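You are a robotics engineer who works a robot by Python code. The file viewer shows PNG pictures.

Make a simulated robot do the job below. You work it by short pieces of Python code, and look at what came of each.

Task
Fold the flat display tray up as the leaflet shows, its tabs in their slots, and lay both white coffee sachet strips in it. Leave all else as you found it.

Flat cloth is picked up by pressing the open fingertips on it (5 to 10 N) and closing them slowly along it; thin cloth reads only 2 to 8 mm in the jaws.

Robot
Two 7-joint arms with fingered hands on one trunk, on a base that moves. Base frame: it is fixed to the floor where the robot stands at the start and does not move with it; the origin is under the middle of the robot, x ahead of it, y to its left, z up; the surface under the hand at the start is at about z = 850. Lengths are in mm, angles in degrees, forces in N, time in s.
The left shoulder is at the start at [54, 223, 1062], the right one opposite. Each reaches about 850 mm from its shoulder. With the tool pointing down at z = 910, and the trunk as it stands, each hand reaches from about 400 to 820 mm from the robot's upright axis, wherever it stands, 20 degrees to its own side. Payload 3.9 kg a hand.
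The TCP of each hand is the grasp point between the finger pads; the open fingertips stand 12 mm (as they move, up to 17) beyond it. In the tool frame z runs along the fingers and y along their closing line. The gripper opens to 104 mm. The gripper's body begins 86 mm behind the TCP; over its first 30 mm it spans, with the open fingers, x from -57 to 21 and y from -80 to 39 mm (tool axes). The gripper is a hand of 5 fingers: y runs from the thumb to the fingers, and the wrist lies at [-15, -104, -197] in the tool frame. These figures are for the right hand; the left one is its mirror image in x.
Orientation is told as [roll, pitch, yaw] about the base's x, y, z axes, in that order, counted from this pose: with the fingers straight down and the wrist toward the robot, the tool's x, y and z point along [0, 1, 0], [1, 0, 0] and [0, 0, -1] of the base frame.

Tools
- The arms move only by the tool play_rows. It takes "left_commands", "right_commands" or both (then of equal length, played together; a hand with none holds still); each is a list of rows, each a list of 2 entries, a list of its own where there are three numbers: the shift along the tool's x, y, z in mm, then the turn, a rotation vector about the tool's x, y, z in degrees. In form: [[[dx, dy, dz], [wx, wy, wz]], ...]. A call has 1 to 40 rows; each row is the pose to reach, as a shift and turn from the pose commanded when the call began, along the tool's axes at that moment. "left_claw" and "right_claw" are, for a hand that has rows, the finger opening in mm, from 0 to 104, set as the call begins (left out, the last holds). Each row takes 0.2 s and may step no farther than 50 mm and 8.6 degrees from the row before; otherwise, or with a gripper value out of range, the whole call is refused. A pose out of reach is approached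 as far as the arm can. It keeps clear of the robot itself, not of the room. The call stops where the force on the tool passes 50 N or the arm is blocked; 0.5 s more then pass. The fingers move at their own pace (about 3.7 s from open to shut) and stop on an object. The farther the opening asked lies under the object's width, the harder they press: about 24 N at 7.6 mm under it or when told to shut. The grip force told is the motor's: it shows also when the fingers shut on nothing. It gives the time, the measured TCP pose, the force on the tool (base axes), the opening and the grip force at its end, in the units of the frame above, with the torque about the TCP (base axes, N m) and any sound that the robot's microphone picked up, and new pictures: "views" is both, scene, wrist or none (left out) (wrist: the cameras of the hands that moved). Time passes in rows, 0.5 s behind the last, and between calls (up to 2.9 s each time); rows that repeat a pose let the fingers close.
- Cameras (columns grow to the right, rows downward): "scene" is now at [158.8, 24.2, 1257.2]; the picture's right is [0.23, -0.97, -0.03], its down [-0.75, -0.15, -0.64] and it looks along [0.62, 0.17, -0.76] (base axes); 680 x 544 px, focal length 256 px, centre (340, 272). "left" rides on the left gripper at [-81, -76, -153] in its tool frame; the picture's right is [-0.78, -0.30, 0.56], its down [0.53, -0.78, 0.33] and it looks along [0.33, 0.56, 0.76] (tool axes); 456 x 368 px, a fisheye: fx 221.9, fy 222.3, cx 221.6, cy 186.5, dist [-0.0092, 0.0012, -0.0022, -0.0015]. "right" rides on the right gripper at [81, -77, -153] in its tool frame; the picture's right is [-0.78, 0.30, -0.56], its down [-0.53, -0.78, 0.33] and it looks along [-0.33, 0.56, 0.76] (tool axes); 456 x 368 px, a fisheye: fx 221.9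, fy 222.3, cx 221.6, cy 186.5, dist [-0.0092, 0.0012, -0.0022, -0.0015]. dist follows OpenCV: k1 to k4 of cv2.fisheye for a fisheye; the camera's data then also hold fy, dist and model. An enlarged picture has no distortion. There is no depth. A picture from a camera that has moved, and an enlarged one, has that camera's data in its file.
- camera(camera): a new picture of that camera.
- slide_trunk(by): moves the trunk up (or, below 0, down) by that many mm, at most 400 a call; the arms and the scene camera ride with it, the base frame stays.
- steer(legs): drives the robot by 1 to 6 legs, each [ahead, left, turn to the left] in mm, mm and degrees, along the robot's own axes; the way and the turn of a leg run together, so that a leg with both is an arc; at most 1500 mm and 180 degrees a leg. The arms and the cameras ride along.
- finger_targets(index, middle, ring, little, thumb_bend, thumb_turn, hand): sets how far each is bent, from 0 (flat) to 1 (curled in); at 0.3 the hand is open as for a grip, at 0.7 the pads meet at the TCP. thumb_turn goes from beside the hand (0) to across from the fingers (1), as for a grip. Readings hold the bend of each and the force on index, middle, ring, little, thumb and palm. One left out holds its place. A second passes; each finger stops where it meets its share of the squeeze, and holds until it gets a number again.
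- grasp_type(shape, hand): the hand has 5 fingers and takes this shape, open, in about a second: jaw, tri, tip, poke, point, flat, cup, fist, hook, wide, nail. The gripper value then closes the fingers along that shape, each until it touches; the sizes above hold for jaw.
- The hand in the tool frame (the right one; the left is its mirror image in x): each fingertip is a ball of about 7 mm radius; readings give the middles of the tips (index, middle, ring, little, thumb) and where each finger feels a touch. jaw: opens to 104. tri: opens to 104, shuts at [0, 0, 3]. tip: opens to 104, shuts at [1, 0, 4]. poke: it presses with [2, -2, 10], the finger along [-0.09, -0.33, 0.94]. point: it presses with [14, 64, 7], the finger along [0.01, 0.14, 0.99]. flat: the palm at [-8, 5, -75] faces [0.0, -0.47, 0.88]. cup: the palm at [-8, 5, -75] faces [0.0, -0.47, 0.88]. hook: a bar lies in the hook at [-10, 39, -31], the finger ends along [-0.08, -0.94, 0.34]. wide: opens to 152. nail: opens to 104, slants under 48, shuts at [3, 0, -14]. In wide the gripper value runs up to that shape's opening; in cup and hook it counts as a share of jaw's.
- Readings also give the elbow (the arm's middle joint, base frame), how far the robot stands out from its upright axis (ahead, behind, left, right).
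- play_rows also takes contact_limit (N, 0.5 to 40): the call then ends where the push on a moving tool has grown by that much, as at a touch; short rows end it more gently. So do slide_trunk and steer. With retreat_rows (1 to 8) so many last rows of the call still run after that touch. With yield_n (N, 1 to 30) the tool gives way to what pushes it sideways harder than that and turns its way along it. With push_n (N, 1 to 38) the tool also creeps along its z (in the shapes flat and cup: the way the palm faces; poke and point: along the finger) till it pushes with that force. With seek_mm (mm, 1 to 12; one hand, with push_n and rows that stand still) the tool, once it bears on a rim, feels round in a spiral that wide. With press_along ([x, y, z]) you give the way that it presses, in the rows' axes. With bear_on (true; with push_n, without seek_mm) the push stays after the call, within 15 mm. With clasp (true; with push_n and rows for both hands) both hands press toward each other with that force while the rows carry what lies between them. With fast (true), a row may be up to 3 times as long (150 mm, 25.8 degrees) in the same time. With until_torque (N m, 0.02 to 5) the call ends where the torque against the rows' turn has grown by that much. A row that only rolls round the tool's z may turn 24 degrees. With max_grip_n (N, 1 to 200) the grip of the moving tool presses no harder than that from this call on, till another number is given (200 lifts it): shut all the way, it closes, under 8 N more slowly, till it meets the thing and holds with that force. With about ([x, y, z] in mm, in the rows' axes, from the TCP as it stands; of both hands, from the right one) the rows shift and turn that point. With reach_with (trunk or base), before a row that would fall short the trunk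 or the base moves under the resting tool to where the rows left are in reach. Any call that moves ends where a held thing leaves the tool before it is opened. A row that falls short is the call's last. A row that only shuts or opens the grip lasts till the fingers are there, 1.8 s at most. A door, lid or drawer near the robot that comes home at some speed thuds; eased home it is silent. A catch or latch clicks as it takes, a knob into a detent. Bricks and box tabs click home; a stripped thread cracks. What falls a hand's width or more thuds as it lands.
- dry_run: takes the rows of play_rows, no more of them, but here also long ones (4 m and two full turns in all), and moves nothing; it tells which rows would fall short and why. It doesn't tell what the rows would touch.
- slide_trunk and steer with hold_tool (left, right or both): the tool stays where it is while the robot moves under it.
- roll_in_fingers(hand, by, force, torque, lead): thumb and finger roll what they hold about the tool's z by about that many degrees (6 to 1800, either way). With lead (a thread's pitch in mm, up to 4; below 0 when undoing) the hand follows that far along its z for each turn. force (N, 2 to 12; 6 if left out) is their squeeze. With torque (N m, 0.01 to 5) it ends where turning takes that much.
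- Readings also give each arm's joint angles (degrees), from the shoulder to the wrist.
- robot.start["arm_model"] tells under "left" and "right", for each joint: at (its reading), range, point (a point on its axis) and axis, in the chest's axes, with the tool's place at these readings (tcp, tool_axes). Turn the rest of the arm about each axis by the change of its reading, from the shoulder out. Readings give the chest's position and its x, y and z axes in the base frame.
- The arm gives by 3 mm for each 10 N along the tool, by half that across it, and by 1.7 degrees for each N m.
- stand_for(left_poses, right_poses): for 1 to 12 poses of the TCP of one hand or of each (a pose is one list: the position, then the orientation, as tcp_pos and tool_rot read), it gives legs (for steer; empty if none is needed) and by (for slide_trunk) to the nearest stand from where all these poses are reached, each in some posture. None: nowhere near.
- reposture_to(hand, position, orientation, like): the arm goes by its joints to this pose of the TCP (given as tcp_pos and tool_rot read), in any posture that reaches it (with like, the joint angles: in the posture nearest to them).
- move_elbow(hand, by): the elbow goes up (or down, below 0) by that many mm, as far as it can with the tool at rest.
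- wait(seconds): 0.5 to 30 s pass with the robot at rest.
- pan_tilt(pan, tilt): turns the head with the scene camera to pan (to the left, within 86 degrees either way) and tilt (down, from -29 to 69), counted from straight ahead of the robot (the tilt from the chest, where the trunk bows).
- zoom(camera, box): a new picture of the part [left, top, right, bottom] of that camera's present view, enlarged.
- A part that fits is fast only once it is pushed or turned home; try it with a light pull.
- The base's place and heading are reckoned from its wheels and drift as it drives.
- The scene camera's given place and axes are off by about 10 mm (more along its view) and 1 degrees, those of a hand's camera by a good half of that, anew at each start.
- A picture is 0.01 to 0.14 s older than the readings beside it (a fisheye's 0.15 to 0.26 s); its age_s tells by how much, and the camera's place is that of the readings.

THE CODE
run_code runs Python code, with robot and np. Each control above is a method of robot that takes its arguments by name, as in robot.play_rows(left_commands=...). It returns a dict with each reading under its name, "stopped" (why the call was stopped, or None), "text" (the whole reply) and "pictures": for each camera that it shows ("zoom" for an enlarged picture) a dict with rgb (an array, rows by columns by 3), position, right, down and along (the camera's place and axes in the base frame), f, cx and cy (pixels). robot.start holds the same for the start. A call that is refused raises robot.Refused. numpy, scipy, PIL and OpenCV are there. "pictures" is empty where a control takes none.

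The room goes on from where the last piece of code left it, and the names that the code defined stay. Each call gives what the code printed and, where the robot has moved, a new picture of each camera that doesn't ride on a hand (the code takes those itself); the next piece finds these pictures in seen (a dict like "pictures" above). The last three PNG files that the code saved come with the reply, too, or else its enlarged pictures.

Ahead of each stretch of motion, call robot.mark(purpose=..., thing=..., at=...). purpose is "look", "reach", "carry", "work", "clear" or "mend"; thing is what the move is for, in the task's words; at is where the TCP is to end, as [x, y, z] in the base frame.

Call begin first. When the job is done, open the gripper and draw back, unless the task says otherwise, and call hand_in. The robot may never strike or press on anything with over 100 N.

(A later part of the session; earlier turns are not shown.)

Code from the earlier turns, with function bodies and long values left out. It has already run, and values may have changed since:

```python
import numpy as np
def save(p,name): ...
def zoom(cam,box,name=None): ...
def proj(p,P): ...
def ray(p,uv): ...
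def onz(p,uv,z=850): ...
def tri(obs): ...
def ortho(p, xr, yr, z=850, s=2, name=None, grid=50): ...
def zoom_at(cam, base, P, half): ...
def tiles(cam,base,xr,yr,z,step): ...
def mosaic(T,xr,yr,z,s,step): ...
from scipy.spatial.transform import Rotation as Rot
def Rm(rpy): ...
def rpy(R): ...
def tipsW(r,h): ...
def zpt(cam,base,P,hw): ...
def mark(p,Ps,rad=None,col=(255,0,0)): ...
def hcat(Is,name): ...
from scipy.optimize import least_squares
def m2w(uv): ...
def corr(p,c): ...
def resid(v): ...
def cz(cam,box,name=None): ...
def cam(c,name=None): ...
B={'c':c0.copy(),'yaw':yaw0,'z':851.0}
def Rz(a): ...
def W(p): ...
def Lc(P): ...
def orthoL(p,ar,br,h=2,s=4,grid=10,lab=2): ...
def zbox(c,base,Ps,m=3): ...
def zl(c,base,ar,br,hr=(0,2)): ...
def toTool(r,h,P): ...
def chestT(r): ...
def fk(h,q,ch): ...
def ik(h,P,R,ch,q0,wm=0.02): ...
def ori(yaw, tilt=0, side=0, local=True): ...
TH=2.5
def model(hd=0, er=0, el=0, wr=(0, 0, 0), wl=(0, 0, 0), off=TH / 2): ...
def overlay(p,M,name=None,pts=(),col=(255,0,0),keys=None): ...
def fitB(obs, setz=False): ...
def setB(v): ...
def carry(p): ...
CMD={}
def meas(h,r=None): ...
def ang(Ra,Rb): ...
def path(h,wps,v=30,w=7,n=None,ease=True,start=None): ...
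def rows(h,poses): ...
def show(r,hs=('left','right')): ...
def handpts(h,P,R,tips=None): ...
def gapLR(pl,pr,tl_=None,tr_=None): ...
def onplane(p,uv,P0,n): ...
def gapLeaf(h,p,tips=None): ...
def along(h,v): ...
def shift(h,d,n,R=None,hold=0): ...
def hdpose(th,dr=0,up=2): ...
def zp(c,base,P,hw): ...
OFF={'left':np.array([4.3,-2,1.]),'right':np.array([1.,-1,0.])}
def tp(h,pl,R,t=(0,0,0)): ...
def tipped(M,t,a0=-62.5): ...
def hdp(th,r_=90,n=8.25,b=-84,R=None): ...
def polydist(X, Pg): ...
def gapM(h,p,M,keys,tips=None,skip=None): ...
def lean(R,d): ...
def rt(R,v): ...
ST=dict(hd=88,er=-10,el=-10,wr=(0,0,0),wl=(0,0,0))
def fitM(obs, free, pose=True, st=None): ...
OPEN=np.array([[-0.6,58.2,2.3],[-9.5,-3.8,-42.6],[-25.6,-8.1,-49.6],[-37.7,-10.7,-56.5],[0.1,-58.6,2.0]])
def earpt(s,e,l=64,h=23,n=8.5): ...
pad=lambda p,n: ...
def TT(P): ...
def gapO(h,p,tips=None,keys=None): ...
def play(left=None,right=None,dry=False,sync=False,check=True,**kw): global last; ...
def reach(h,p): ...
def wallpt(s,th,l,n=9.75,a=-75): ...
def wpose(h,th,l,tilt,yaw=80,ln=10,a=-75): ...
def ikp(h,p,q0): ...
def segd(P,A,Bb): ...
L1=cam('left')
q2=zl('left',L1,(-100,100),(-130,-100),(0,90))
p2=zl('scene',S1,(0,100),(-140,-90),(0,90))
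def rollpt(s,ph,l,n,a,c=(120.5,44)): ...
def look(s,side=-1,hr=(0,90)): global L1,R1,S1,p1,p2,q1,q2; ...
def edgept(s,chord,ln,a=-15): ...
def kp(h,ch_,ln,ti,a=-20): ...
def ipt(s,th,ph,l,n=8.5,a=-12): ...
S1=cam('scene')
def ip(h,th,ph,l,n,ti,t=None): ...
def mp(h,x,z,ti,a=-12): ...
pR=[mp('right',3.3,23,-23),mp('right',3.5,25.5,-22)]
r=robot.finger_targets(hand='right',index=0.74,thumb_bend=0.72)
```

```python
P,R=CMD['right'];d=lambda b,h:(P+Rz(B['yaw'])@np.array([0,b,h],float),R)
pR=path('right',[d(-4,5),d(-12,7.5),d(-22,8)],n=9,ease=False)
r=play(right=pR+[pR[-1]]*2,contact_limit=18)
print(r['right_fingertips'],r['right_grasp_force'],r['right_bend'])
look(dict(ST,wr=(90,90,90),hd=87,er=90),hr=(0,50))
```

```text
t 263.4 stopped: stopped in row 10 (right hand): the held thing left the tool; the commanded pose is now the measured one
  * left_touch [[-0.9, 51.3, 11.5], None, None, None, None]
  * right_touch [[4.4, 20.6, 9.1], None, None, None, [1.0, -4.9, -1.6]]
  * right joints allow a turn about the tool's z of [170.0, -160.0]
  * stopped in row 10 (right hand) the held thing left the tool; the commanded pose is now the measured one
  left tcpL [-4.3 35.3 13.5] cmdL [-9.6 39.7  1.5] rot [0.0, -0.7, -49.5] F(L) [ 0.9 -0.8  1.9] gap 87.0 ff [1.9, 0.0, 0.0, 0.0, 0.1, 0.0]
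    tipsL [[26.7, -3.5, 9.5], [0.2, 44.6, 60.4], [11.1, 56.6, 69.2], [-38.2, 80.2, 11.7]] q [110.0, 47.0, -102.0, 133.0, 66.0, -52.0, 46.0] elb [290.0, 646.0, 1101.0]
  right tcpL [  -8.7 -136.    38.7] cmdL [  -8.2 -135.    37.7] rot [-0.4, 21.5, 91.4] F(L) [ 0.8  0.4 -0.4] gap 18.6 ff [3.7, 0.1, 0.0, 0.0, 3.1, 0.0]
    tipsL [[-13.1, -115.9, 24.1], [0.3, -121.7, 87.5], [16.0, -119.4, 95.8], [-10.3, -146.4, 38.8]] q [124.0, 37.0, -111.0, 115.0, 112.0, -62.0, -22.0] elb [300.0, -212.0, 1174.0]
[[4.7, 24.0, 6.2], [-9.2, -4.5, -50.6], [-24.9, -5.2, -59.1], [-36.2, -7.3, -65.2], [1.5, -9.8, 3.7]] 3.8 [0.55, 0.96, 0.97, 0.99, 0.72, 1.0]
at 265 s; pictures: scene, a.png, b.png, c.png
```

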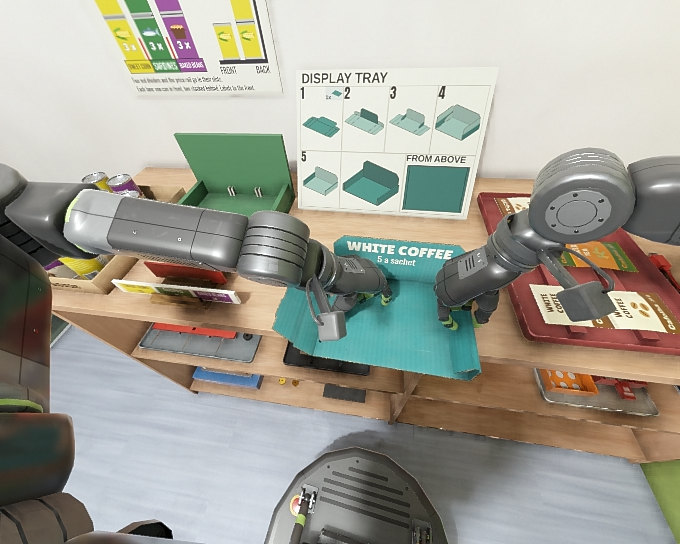

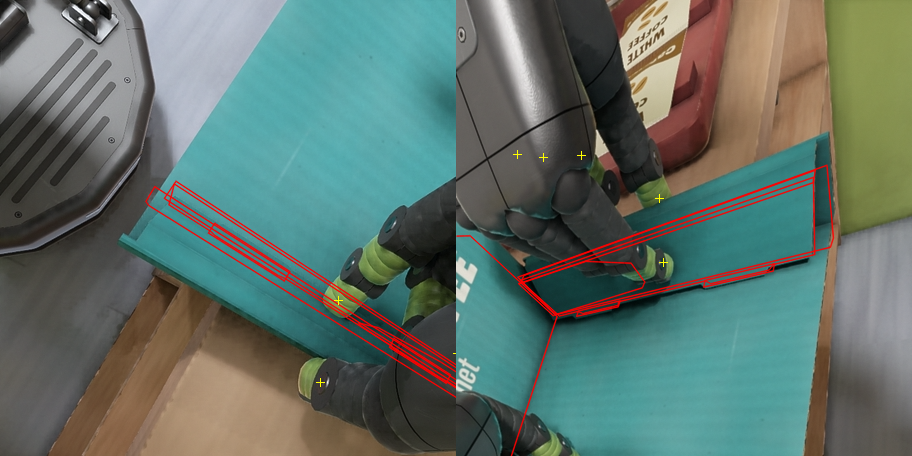

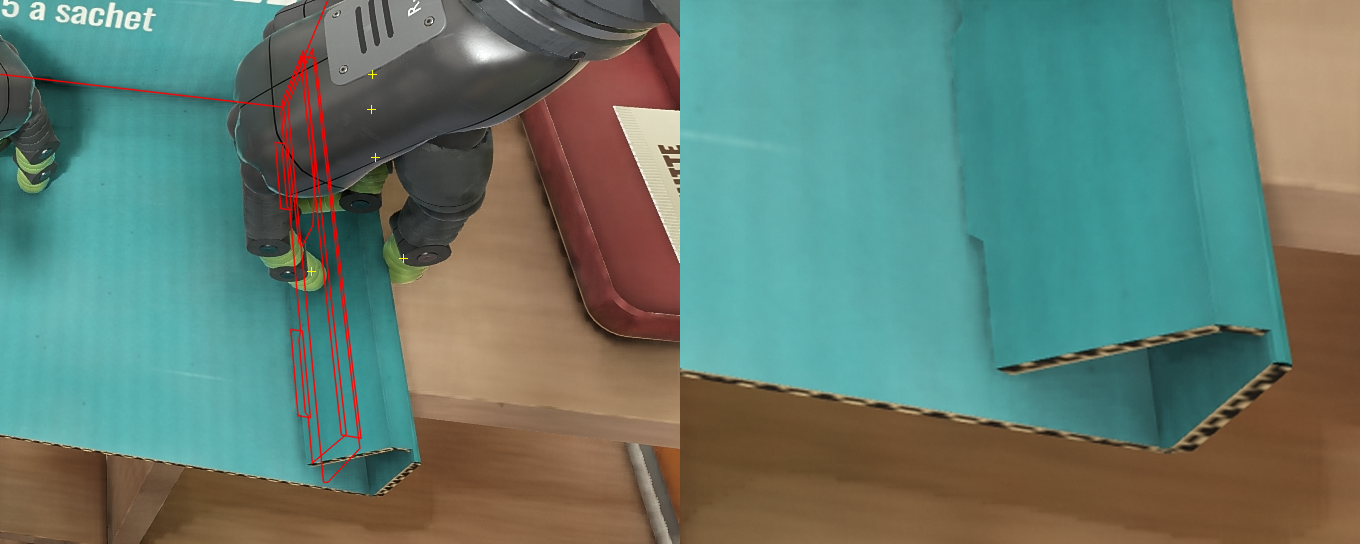

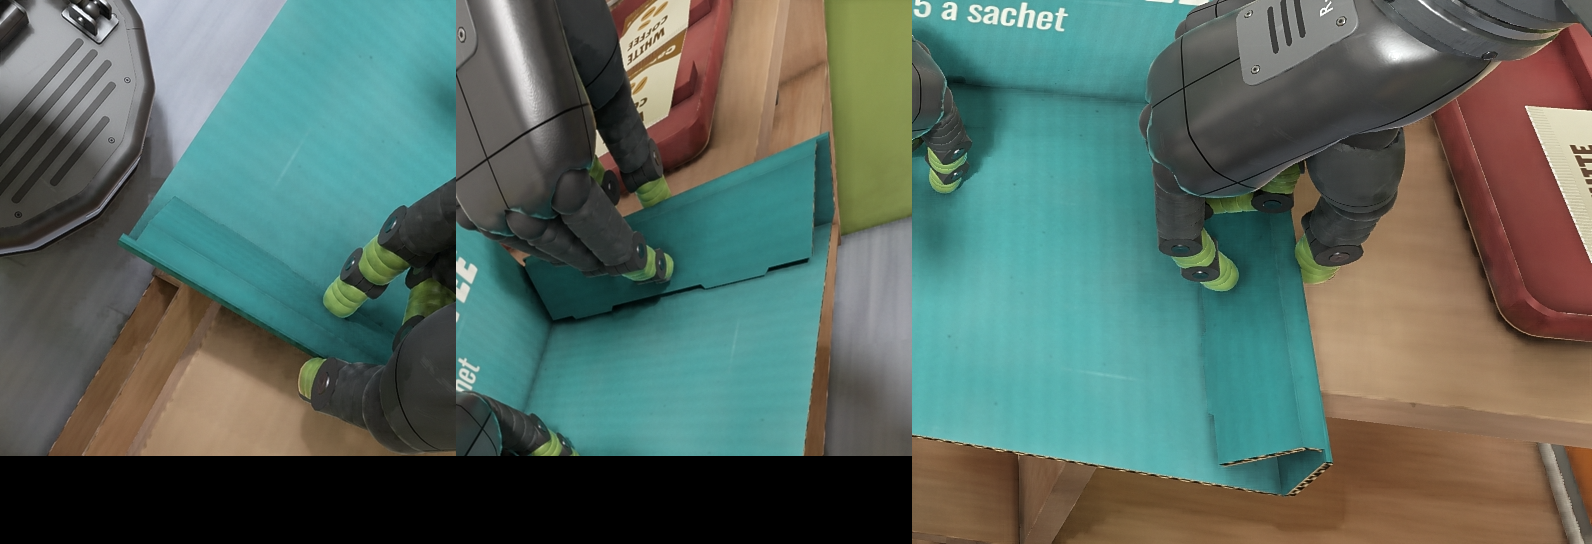

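```python
P,R=meas('left');CMD['left']=(P+np.array([-4,2,-3.]),CMD['left'][1])
Bold=dict(B);B['c']=W((-1,-20,0))[:2]
pz=zl('scene',S1,(-95,110),(-140,190),(0,100));overlay(pz,{},'a.png')
q2=zl('left',L1,(40,110),(-135,-80),(0,100));q3=zl('left',L1,(-90,110),(90,180),(0,60));q4=zl('left',L1,(-100,-60),(-130,-90),(0,45))
hcat([overlay(q2,{}),overlay(q3,{}),overlay(q4,{})],'b.png')
p2=zl('scene',S1,(-100,-60),(-135,-85),(0,50));p3=zl('scene',S1,(-100,-20),(95,180),(0,70));hcat([overlay(p2,{}),overlay(p3,{})],'c.png')
```

```text
at 269 s; pictures: a.png, b.png, c.png
```

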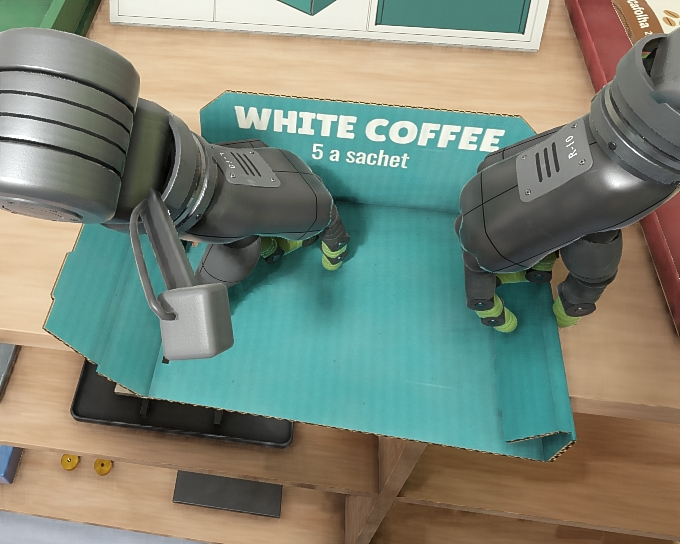

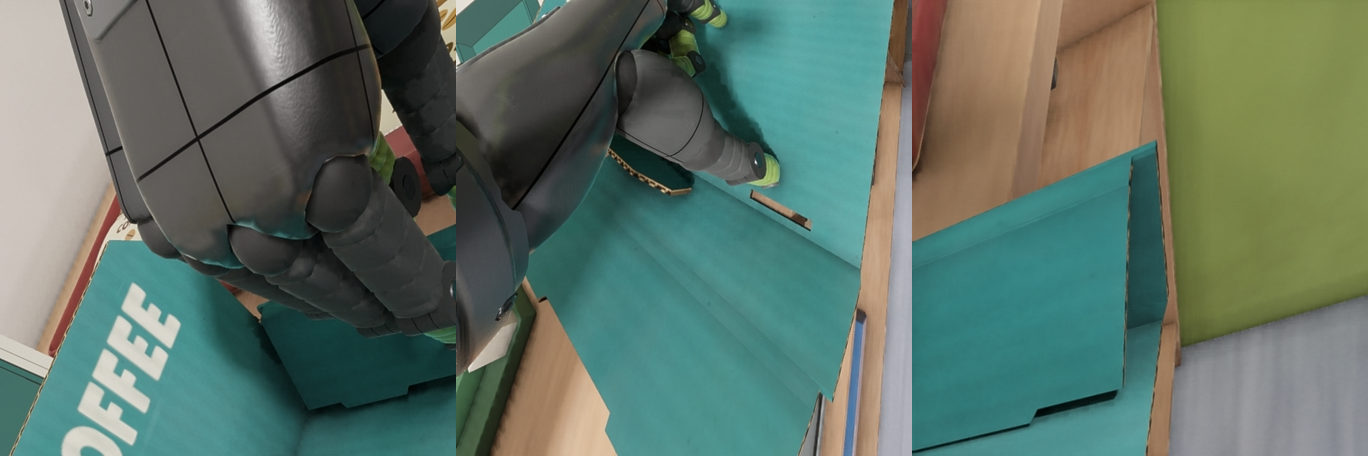

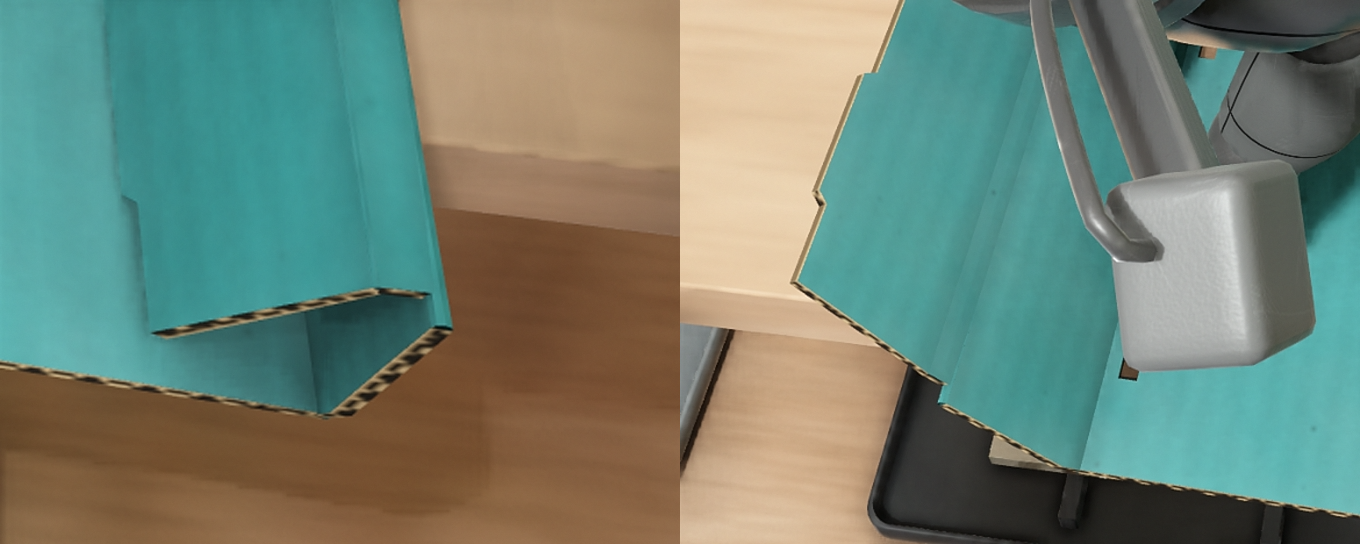

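```python
def fit6(obs,free,st=None,wz=0.3):
    st=dict(st or ST)
    def mk(v):
        s={k:(list(x) if isinstance(x,(tuple,list)) else x) for k,x in st.items()}
        for n,x in zip(free,v[6:]):
            if n[-1].isdigit(): s[n[:-1]][int(n[-1])]=x
            else: s[n]=x
        return s
    v0=np.r_[B['c'],B['yaw'],0,0,0,[st[n[:-1]][int(n[-1])] if n[-1].isdigit() else st[n] for n in free]]
    def f(v):
        o=list(v[3:6]*wz)
        for ob in obs:
            p,uv,k,i=ob[:4];M=model(**mk(v),off=ob[4] if len(ob)>4 else TH/2)
            Pl=M[k].mean(0) if i is None else M[k][i]
            P=Rz(v[2])@Rot.from_euler('xy',v[4:6],degrees=True).as_matrix()@Pl+[v[0],v[1],B['z']+v[3]];d=ray(p,uv);e=P-p['position'];o+=list(e-d*(e@d))
        return np.array(o)
    s=least_squares(f,v0);print('fit x,y,yaw,dz,roll,pitch',s.x.round(1),free,'res',np.linalg.norm(s.fun[3:].reshape(-1,3),axis=1).round(1));return s.x,mk(s.x)
oS=[(pz,(226,91),'hd',3),(pz,(200,108),'hd',4),(pz,(519,117),'hd',2),(p3,(117,281),'w1_2',1),(p3,(263,403),'w1_0',2),(p3,(398,469),'base',3),(p2,(330,413),'base',0,0),(p2,(443,329),'w-1_0',2,0),(p2,(377,291),'w-1_2',0,0),(p2,(160,335),'w-1_2',1,0)]
oL=[(q2,(108,241),'hd',2),(q3,(325,210),'slot1-1',None),(q4,(245,143),'w-1_0',2,-1.25),(q4,(208,389),'w-1_2',1,-1.25),(q2,(309,410),'w-1_2',10,-1.25),(q3,(211,195),'ear1',3,-1.25)]
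st0=dict(ST,hd=90,wr=(88,100,55),wl=(50,2,2))
v,s=fit6(oS,['hd','wl0','wr0','wr1','wr2'],st0)
v,s=fit6(oS+oL,['hd','wl0','wr0','wr1','wr2','el'],st0)
```

```text
fit x,y,yaw,dz,roll,pitch [400.1 208.7   3.    0.6   0.7   0.4  85.1  48.   89.3 110.4  44.9] ['hd', 'wl0', 'wr0', 'wr1', 'wr2'] res [0.8 1.2 0.8 0.2 0.4 0.3 0.8 0.6 0.3 0.2]
fit x,y,yaw,dz,roll,pitch [400.6 208.8   2.9   1.1   0.6  -0.2  85.3  48.1  88.9 102.1  53.2  85.1] ['hd', 'wl0', 'wr0', 'wr1', 'wr2', 'el'] res [1.1 0.7 1.4 0.1 0.4 0.3 1.  0.4 0.5 0.4 0.4 0.5 0.3 0.8 0.4 0.9]
at 269 s; pictures: none, as the robot has not moved
```

```python
setB(v);ST.update(hd=83,wl=(48,2,2),el=85,wr=(60,58,30),er=87)
robot.mark(purpose='mend',thing='right inner wall of the display tray',at=W((-15,-119,17)).round().tolist())
pL=shift('left',(0,0,-8.5),2)
P,R=CMD['right']
wp=[(P+Rz(B['yaw'])@[0,6,22],rt(R,[-14,0,0])),(W((-15,-118,82)),ori(90,14)),(W((-15,-132,92)),ori(90,30))]
pR=[CMD['right']]+path('right',wp,v=14,w=7)
print([round(gapLR(pL[-1],p,OPEN,OPEN)) for p in pR],[gapO('right',p,OPEN) for p in pR])
r=play(left=pL,right=pR,right_claw=104,max_grip_n=200)
r=robot.grasp_type(shape='jaw',hand='right');last=r;print(r['right_fingertips'])
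look(ST,hr=(0,70))
```

```text
[56, 56, 56, 55, 55, 58, 61, 64, 70, 79, 86, 88] [('table', 7), ('table', 10), ('table', 20), ('table', 35), ('red', 48), ('red', 48), ('red', 48), ('red', 47), ('red', 45), ('red', 42), ('red', 39), ('red', 38)]
t 273.2 stopped: None
  * left_touch [[-3.6, 57.1, 10.1], None, None, None, [-2.8, -64.0, 8.8]]
  * left joints allow a turn about the tool's z of [210.0, -120.0]
  * right joints allow a turn about the tool's z of [40.0, -150.0]
  left tcpL [-2.4 49.9 11.9] cmdL [-4.4 51.9  2. ] rot [0.2, -0.9, -49.4] F(L) [-1.6  6.9 18.4] gap 86.8 ff [11.3, 0.0, 0.1, 0.0, 7.1, 0.1]
    tipsL [[28.5, 8.7, 8.9], [1.9, 59.2, 58.9], [12.9, 71.1, 67.7], [-38.0, 95.6, 10.3]] q [109.0, 48.0, -102.0, 133.0, 65.0, -52.0, 46.0] elb [290.0, 648.0, 1101.0]
  right tcpL [ -17.2 -131.8   91.4] cmdL [ -15. -132.   92.] rot [-0.2, -29.9, 93.2] F(L) [0.1 0.5 0.6] gap 103.9 ff [0.0, 0.1, 0.0, 0.0, 0.0, 0.1]
    tipsL [[-17.4, -80.7, 118.6], [-7.8, -158.8, 130.3], [7.6, -165.7, 136.2], [-17.3, -182.5, 60.0]] q [99.0, 67.0, -90.0, 115.0, 149.0, -50.0, -69.0] elb [198.0, -326.0, 1063.0]
[[6.4, 56.7, 3.2], [-11.6, 56.1, 3.3], [-28.4, 51.6, 2.1], [-42.5, 49.7, -15.2], [0.4, -59.6, 1.9]]
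at 276 s; pictures: scene, a.png, b.png, c.png
```

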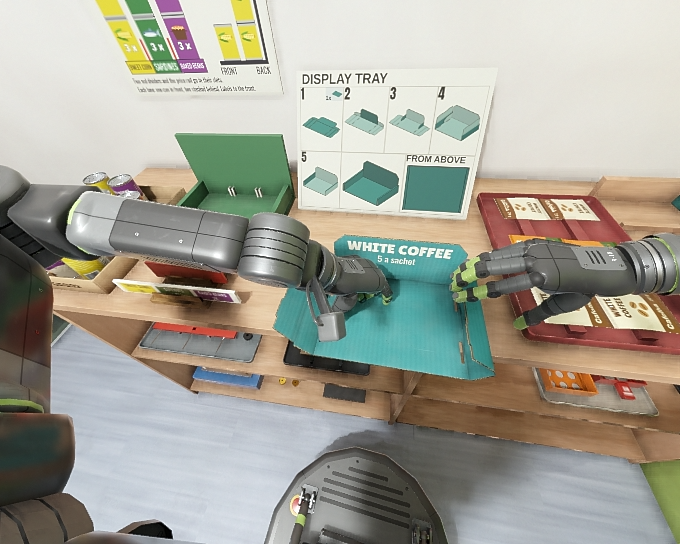

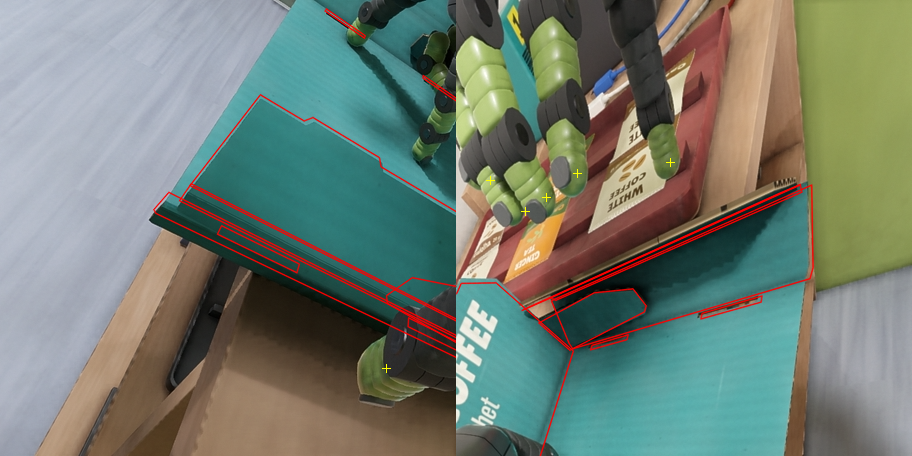

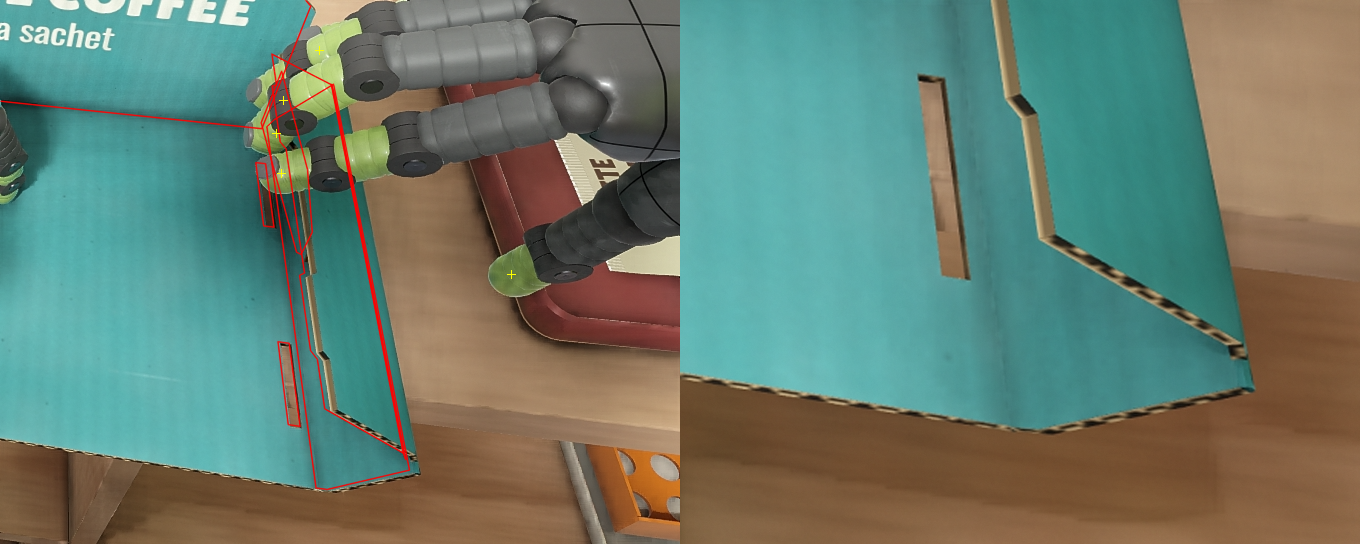

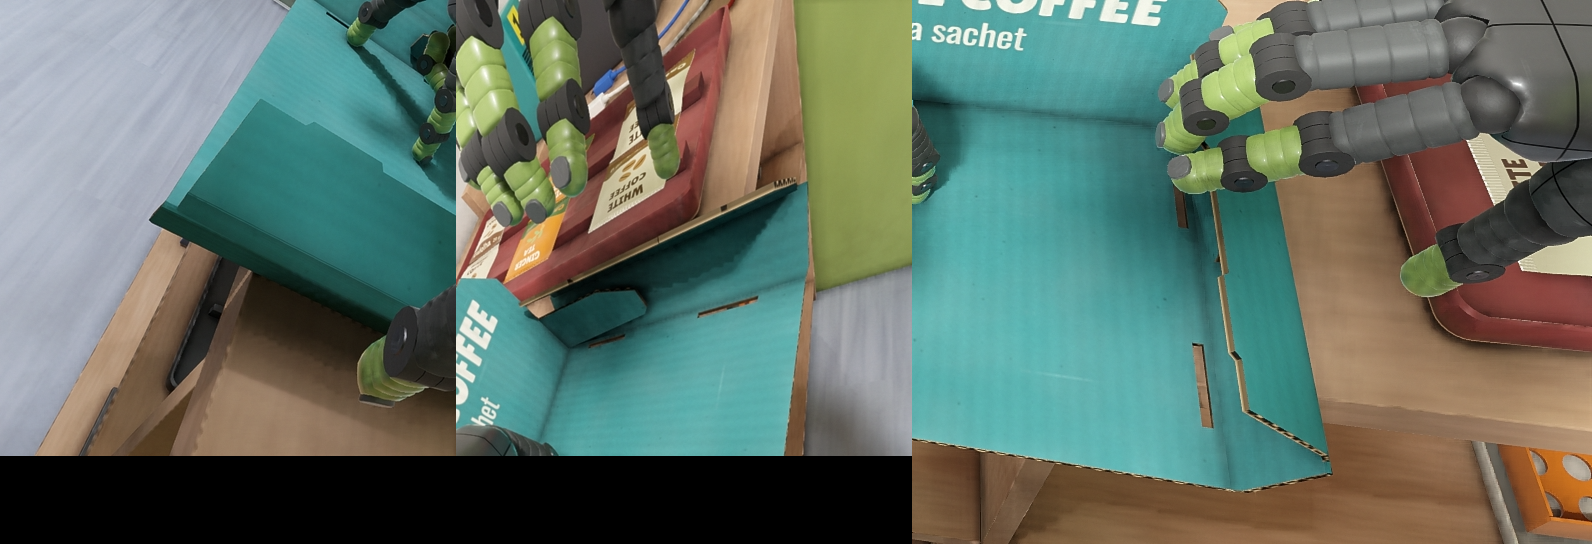

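```python
def ipt(s,th,ph,l,n=8.5,a=-15):
    k1=np.interp(ph,[0,56,86,113,140,155,180],[0,36,56,80,95,104,90])
    t=np.radians(th);m=np.radians(th+k1);A=np.radians(th+ph)
    x=-41*np.cos(t)-6.5*np.cos(m)-l*np.cos(A)-n*np.sin(A);z=1.25+41*np.sin(t)+6.5*np.sin(m)+l*np.sin(A)-n*np.cos(A)
    return np.array([a,s*(121.5-x),z])
tP=np.array([0,26.5,4]);OFF['right']=np.array([1.5,-0.8,0])
ST['wr']=(58,56,30)
stageA=((58,86,32.5,9.3,34),(72,90,33,8.5,32),(82,98,33,7.5,27),(87,113,33,6.5,20),(88,130,33,6,12),(88,143,33,5.5,5),(89,155,33,5,0))
wp=[ip('right',*x) for x in stageA]
for p in wp: print(Lc(p[0]+p[1]@tP).round(1),Lc(p[0]+p[1]@[0,-26.5,2.7]).round(1))
r=play(right=path('right',[ip('right',58,86,32.5,15,34)],n=11),right_claw=38);print(r['right_fingertips'])
S1=cam('scene');R1=cam('right');tr=tipsW(r,'right')
bx=[tr[0]+[-15,25,-25],tr[4]+[0,-25,-25],tr[3]+[20,20,50],tr[4]+[-20,-25,30]]
q1=zbox('right',R1,bx);p1=zbox('scene',S1,bx)
hcat([overlay(q1,model(**ST,off=-1.25),None,tr,keys=['w-1']),overlay(p1,model(**ST),None,tr,keys=['w-1'])],'a.png')
```

```text
[ -13.5 -120.6   68.6] [ -13.5 -165.2   40. ]
[ -13.5 -101.9   63.4] [ -13.5 -147.5   36.4]
[-13.5 -89.5  52.7] [ -13.5 -137.3   29.8]
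[-13.5 -84.9  38.5] [ -13.5 -135.1   21.6]
[-13.5 -87.5  26.9] [ -13.5 -139.7   17.2]
[-13.5 -92.2  19.5] [ -13.5 -145.1   16.2]
[-13.5 -97.7  13.3] [ -13.5 -150.7   14.6]
t 280.9 stopped: None
  * left_touch [[-2.6, 54.8, 9.7], None, None, None, [-2.8, -65.3, 7.3]]
  * right joints allow a turn about the tool's z of [40.0, -150.0]
  left tcpL [-1.3 49.3 11.6] cmdL [-4.4 51.9  2. ] rot [0.4, -1.3, -49.7] F(L) [ 0.2  3.1 17.5] gap 85.7 ff [11.0, 0.0, 0.0, 0.1, 6.7, 0.1]
    tipsL [[29.4, 9.7, 8.1], [2.8, 58.7, 58.6], [13.8, 70.6, 67.4], [-37.7, 95.6, 9.5]] q [109.0, 48.0, -102.0, 133.0, 65.0, -52.0, 46.0] elb [290.0, 648.0, 1101.0]
  right tcpL [ -17.3 -148.7   62.5] cmdL [ -13.5 -148.1   61.7] rot [0.1, -33.8, 93.1] F(L) [ 0.5 -0.3  0.2] gap 37.8 ff [0.0, 0.0, 0.0, 0.0, 0.0, 0.0]
    tipsL [[-23.2, -125.2, 73.3], [-6.5, -125.3, 74.0], [11.5, -126.1, 77.4], [-17.1, -169.5, 44.9]] q [93.0, 70.0, -91.0, 113.0, 155.0, -50.0, -81.0] elb [183.0, -324.0, 1049.0]
[[5.9, 25.5, 4.1], [-10.8, 25.8, 3.4], [-28.8, 27.0, 0.1], [-42.8, 29.4, -11.9], [-0.1, -27.1, 3.0]]
at 282 s; pictures: scene, a.png
```

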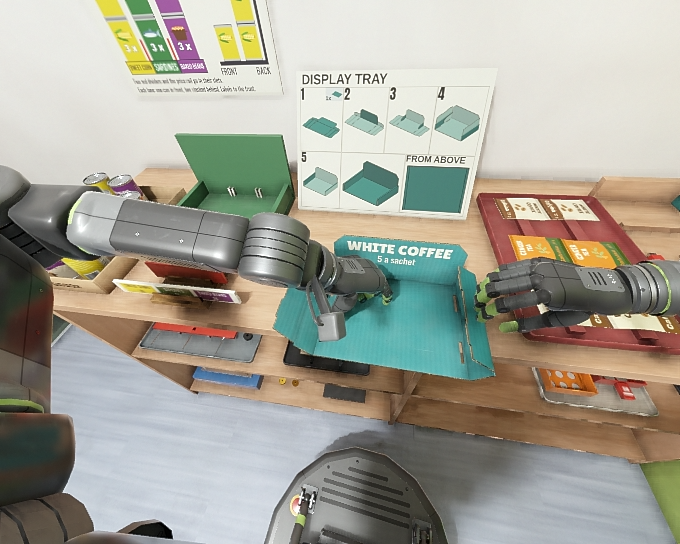

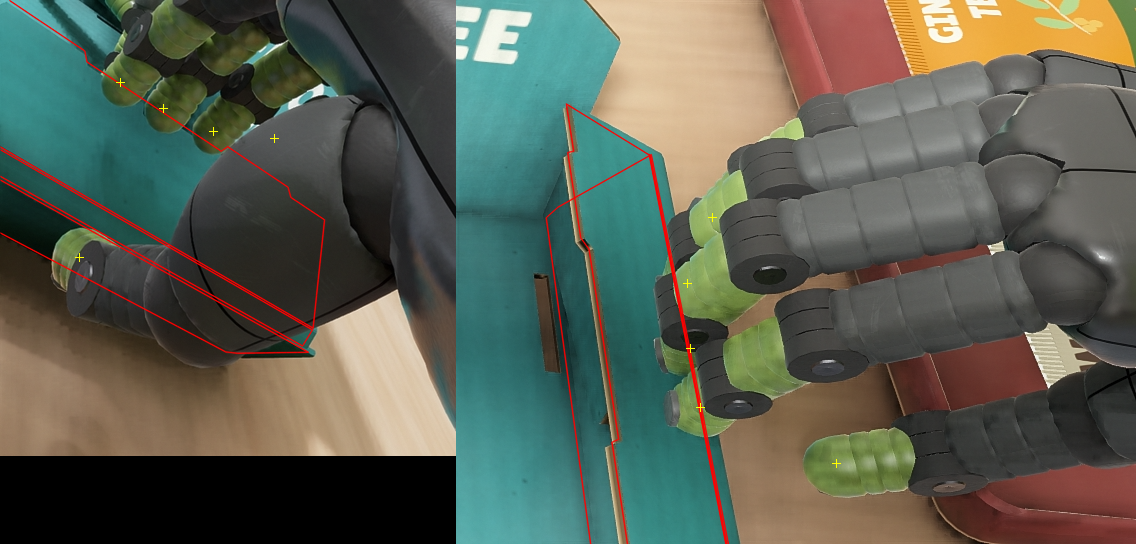

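```python
robot.mark(purpose='work',thing='right inner wall of the display tray',at=W((-15,-119,17)).round().tolist())
wp[-1]=ip('right',89,155,32,5.5,0)
pR=path('right',wp,v=9,w=4)
r=play(right=pR+[pR[-1]],contact_limit=16)
look(dict(ST,wr=(89,104,51),hd=85,er=90),hr=(0,50))
```

```text
t 286.7 stopped: None
  * left_touch [[-4.2, 56.0, 10.5], None, None, None, [-3.0, -63.3, 7.1]]
  * right_touch [[6.2, 22.0, 6.0], [-10.6, 21.5, 6.6], None, None, None]
  * right joints allow a turn about the tool's z of [170.0, -160.0]
  left tcpL [-1.2 49.6 11.6] cmdL [-4.4 51.9  2. ] rot [0.2, -1.2, -49.6] F(L) [ 0.9  1.6 18.3] gap 85.7 ff [10.5, 0.0, 0.1, 0.0, 7.7, 0.0]
    tipsL [[29.3, 8.8, 8.5], [3.1, 59.0, 58.5], [14.1, 70.9, 67.3], [-37.7, 95.9, 9.6]] q [109.0, 48.0, -102.0, 133.0, 65.0, -52.0, 46.0] elb [288.0, 649.0, 1099.0]
  right tcpL [ -15.1 -124.1   19.3] cmdL [ -13.5 -124.2   18.4] rot [-0.2, 0.1, 93.4] F(L) [-0.9  4.4 -0.1] gap 38.6 ff [2.3, 1.6, 0.1, 0.0, 0.1, 0.0]
    tipsL [[-21.2, -96.9, 15.6], [-4.1, -97.0, 15.3], [13.5, -96.8, 19.3], [-14.8, -151.2, 16.3]] q [112.0, 53.0, -104.0, 118.0, 117.0, -52.0, -39.0] elb [262.0, -280.0, 1100.0]
at 289 s; pictures: scene, a.png, b.png, c.png
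```

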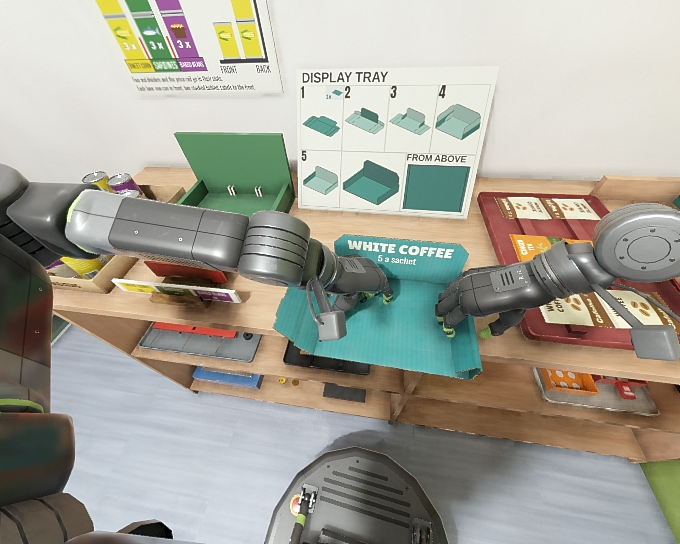

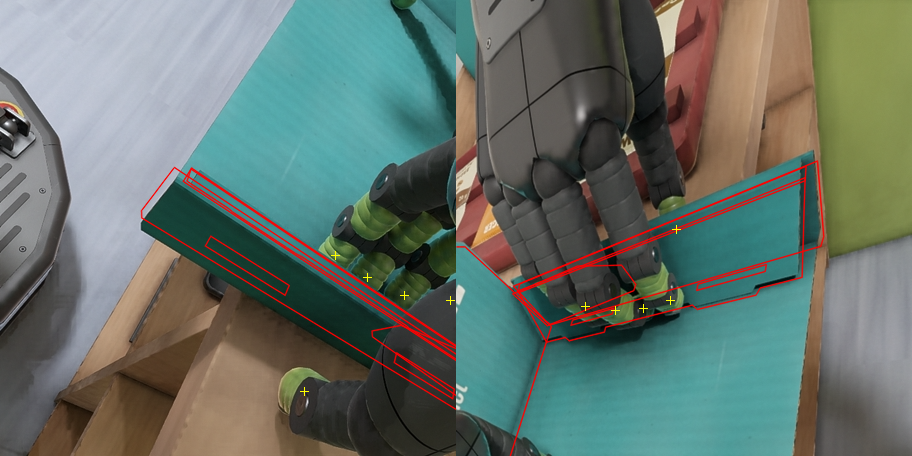

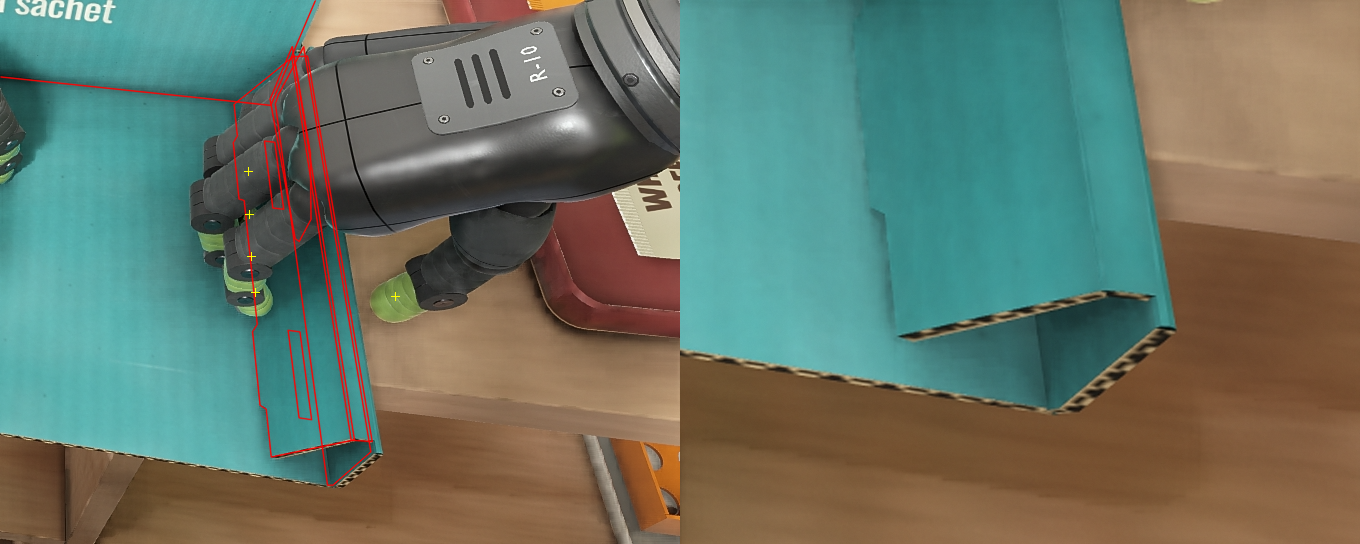

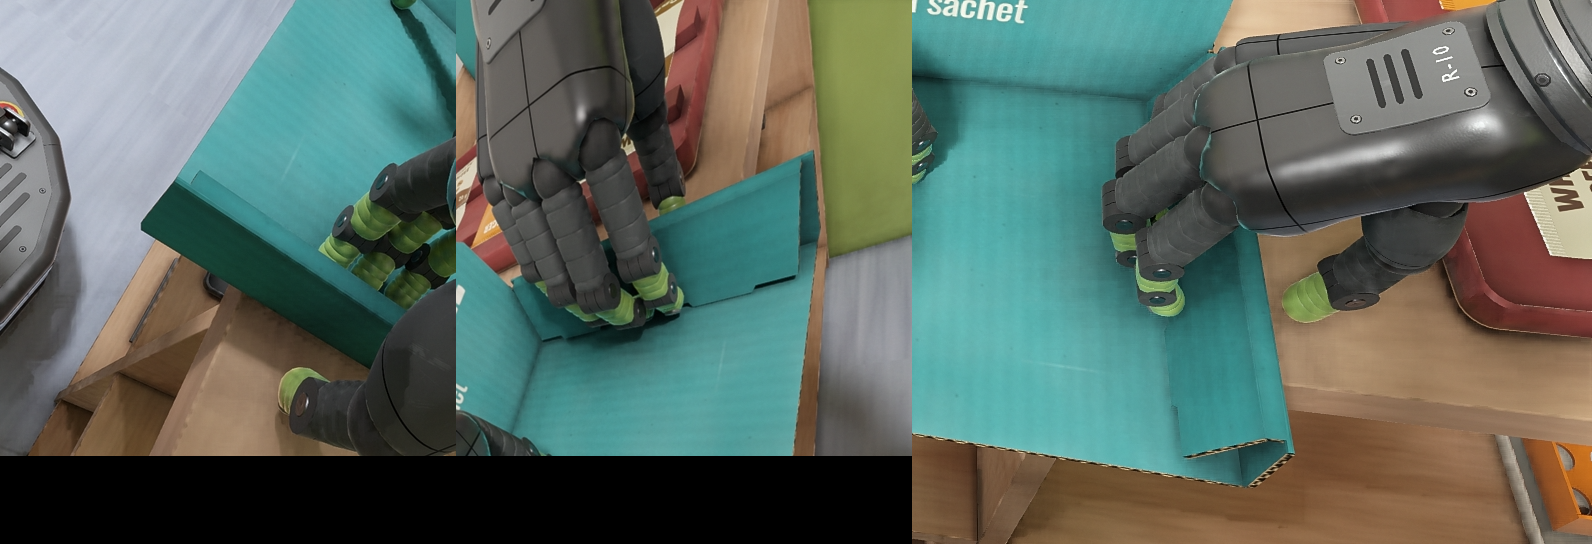

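```python
r=robot.finger_targets(hand='right',index=0.76,middle=0.76,ring=0.76,thumb_bend=0.76);last=r;show(r)
print(r['right_fingertips'],r['right_grasp_force'],r['right_bend'])
r=robot.wait(seconds=1.5);last=r;show(r)
print(r['right_fingertips'],r['right_grasp_force'],r['right_bend'])
look(dict(ST,wr=(90,90,90),hd=85,er=90),hr=(0,50))
```

```text
t 292.1 stopped: None
  * left_mean force [0.1, 0.6, 17.8]
  * left_touch [[-3.0, 54.7, 10.1], None, None, None, [-3.3, -63.8, 8.4]]
  * right_mean force [-0.72, 3.79, 3.17]
  * right_touch [[6.6, 21.7, 7.2], [-12.3, 20.7, 8.0], [-31.1, 18.5, 3.3], None, [-0.1, 0.0, 2.2]]
  left tcpL [-1.7 49.1 11.7] cmdL [-4.4 51.9  2. ] rot [0.2, -1.1, -49.6] F(L) [ 0.2  1.8 17.9] gap 87.5 ff [9.5, 0.0, 0.1, 0.0, 8.4, 0.0]
    tipsL [[28.3, 7.8, 7.2], [2.6, 58.5, 58.6], [13.6, 70.4, 67.5], [-38.2, 94.0, 8.9]] q [109.0, 47.0, -102.0, 133.0, 66.0, -52.0, 46.0] elb [288.0, 643.0, 1100.0]
  right tcpL [ -16.4 -124.1   20.3] cmdL [ -13.5 -124.2   18.4] rot [-0.3, -0.1, 93.8] F(L) [-1.1  0.8  4.8] gap 17.0 ff [4.7, 5.8, 10.1, 0.0, 19.0, 0.1]
    tipsL [[-24.0, -99.4, 14.3], [-4.7, -98.6, 14.0], [12.6, -102.8, 20.8], [-18.1, -129.7, 16.8]] q [112.0, 53.0, -104.0, 118.0, 117.0, -52.0, -40.0] elb [262.0, -280.0, 1100.0]
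[[7.2, 24.8, 6.0], [-12.1, 25.3, 6.4], [-29.3, 20.8, -0.3], [-42.6, 27.3, -11.7], [1.8, -5.6, 3.5]] 19.8 [0.55, 0.55, 0.59, 0.55, 0.74, 1.0]
t 293.7 stopped: None
  * left_mean force [0.33, 0.35, 17.54]
  * left_touch [[-2.9, 56.5, 10.0], None, None, None, [-2.9, -64.7, 8.7]]
  * right_mean force [-1.21, 0.93, 5.06]
  * right_touch [[6.9, 21.3, 8.4], [-11.7, 20.7, 7.8], [-30.6, 17.7, 2.9], None, [0.8, -1.2, 3.4]]
  left tcpL [-1.7 49.  11.6] cmdL [-4.4 51.9  2. ] rot [0.2, -1.1, -49.6] F(L) [ 0.6 -0.4 17.9] gap 86.0 ff [8.4, 0.0, 0.0, 0.1, 9.0, 0.0]
    tipsL [[28.3, 7.6, 8.8], [2.6, 58.4, 58.5], [13.6, 70.3, 67.4], [-37.3, 94.1, 9.0]] q [109.0, 47.0, -102.0, 133.0, 66.0, -52.0, 46.0] elb [288.0, 643.0, 1100.0]
  right tcpL [ -16.4 -124.2   20.3] cmdL [ -13.5 -124.2   18.4] rot [-0.4, 0.0, 93.8] F(L) [-0.6  1.1  4.7] gap 17.0 ff [4.6, 5.8, 10.1, 0.0, 19.1, 0.0]
    tipsL [[-23.9, -99.5, 14.2], [-4.7, -98.7, 14.0], [13.1, -101.7, 19.8], [-17.7, -130.5, 16.7]] q [112.0, 54.0, -104.0, 118.0, 117.0, -52.0, -40.0] elb [258.0, -280.0, 1103.0]
[[7.2, 24.8, 6.0], [-12.1, 25.3, 6.4], [-29.8, 22.0, 0.7], [-42.6, 27.3, -11.7], [1.4, -6.3, 3.6]] 20.0 [0.55, 0.55, 0.59, 0.55, 0.74, 1.0]
at 296 s; pictures: scene, a.png, b.png, c.png
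```

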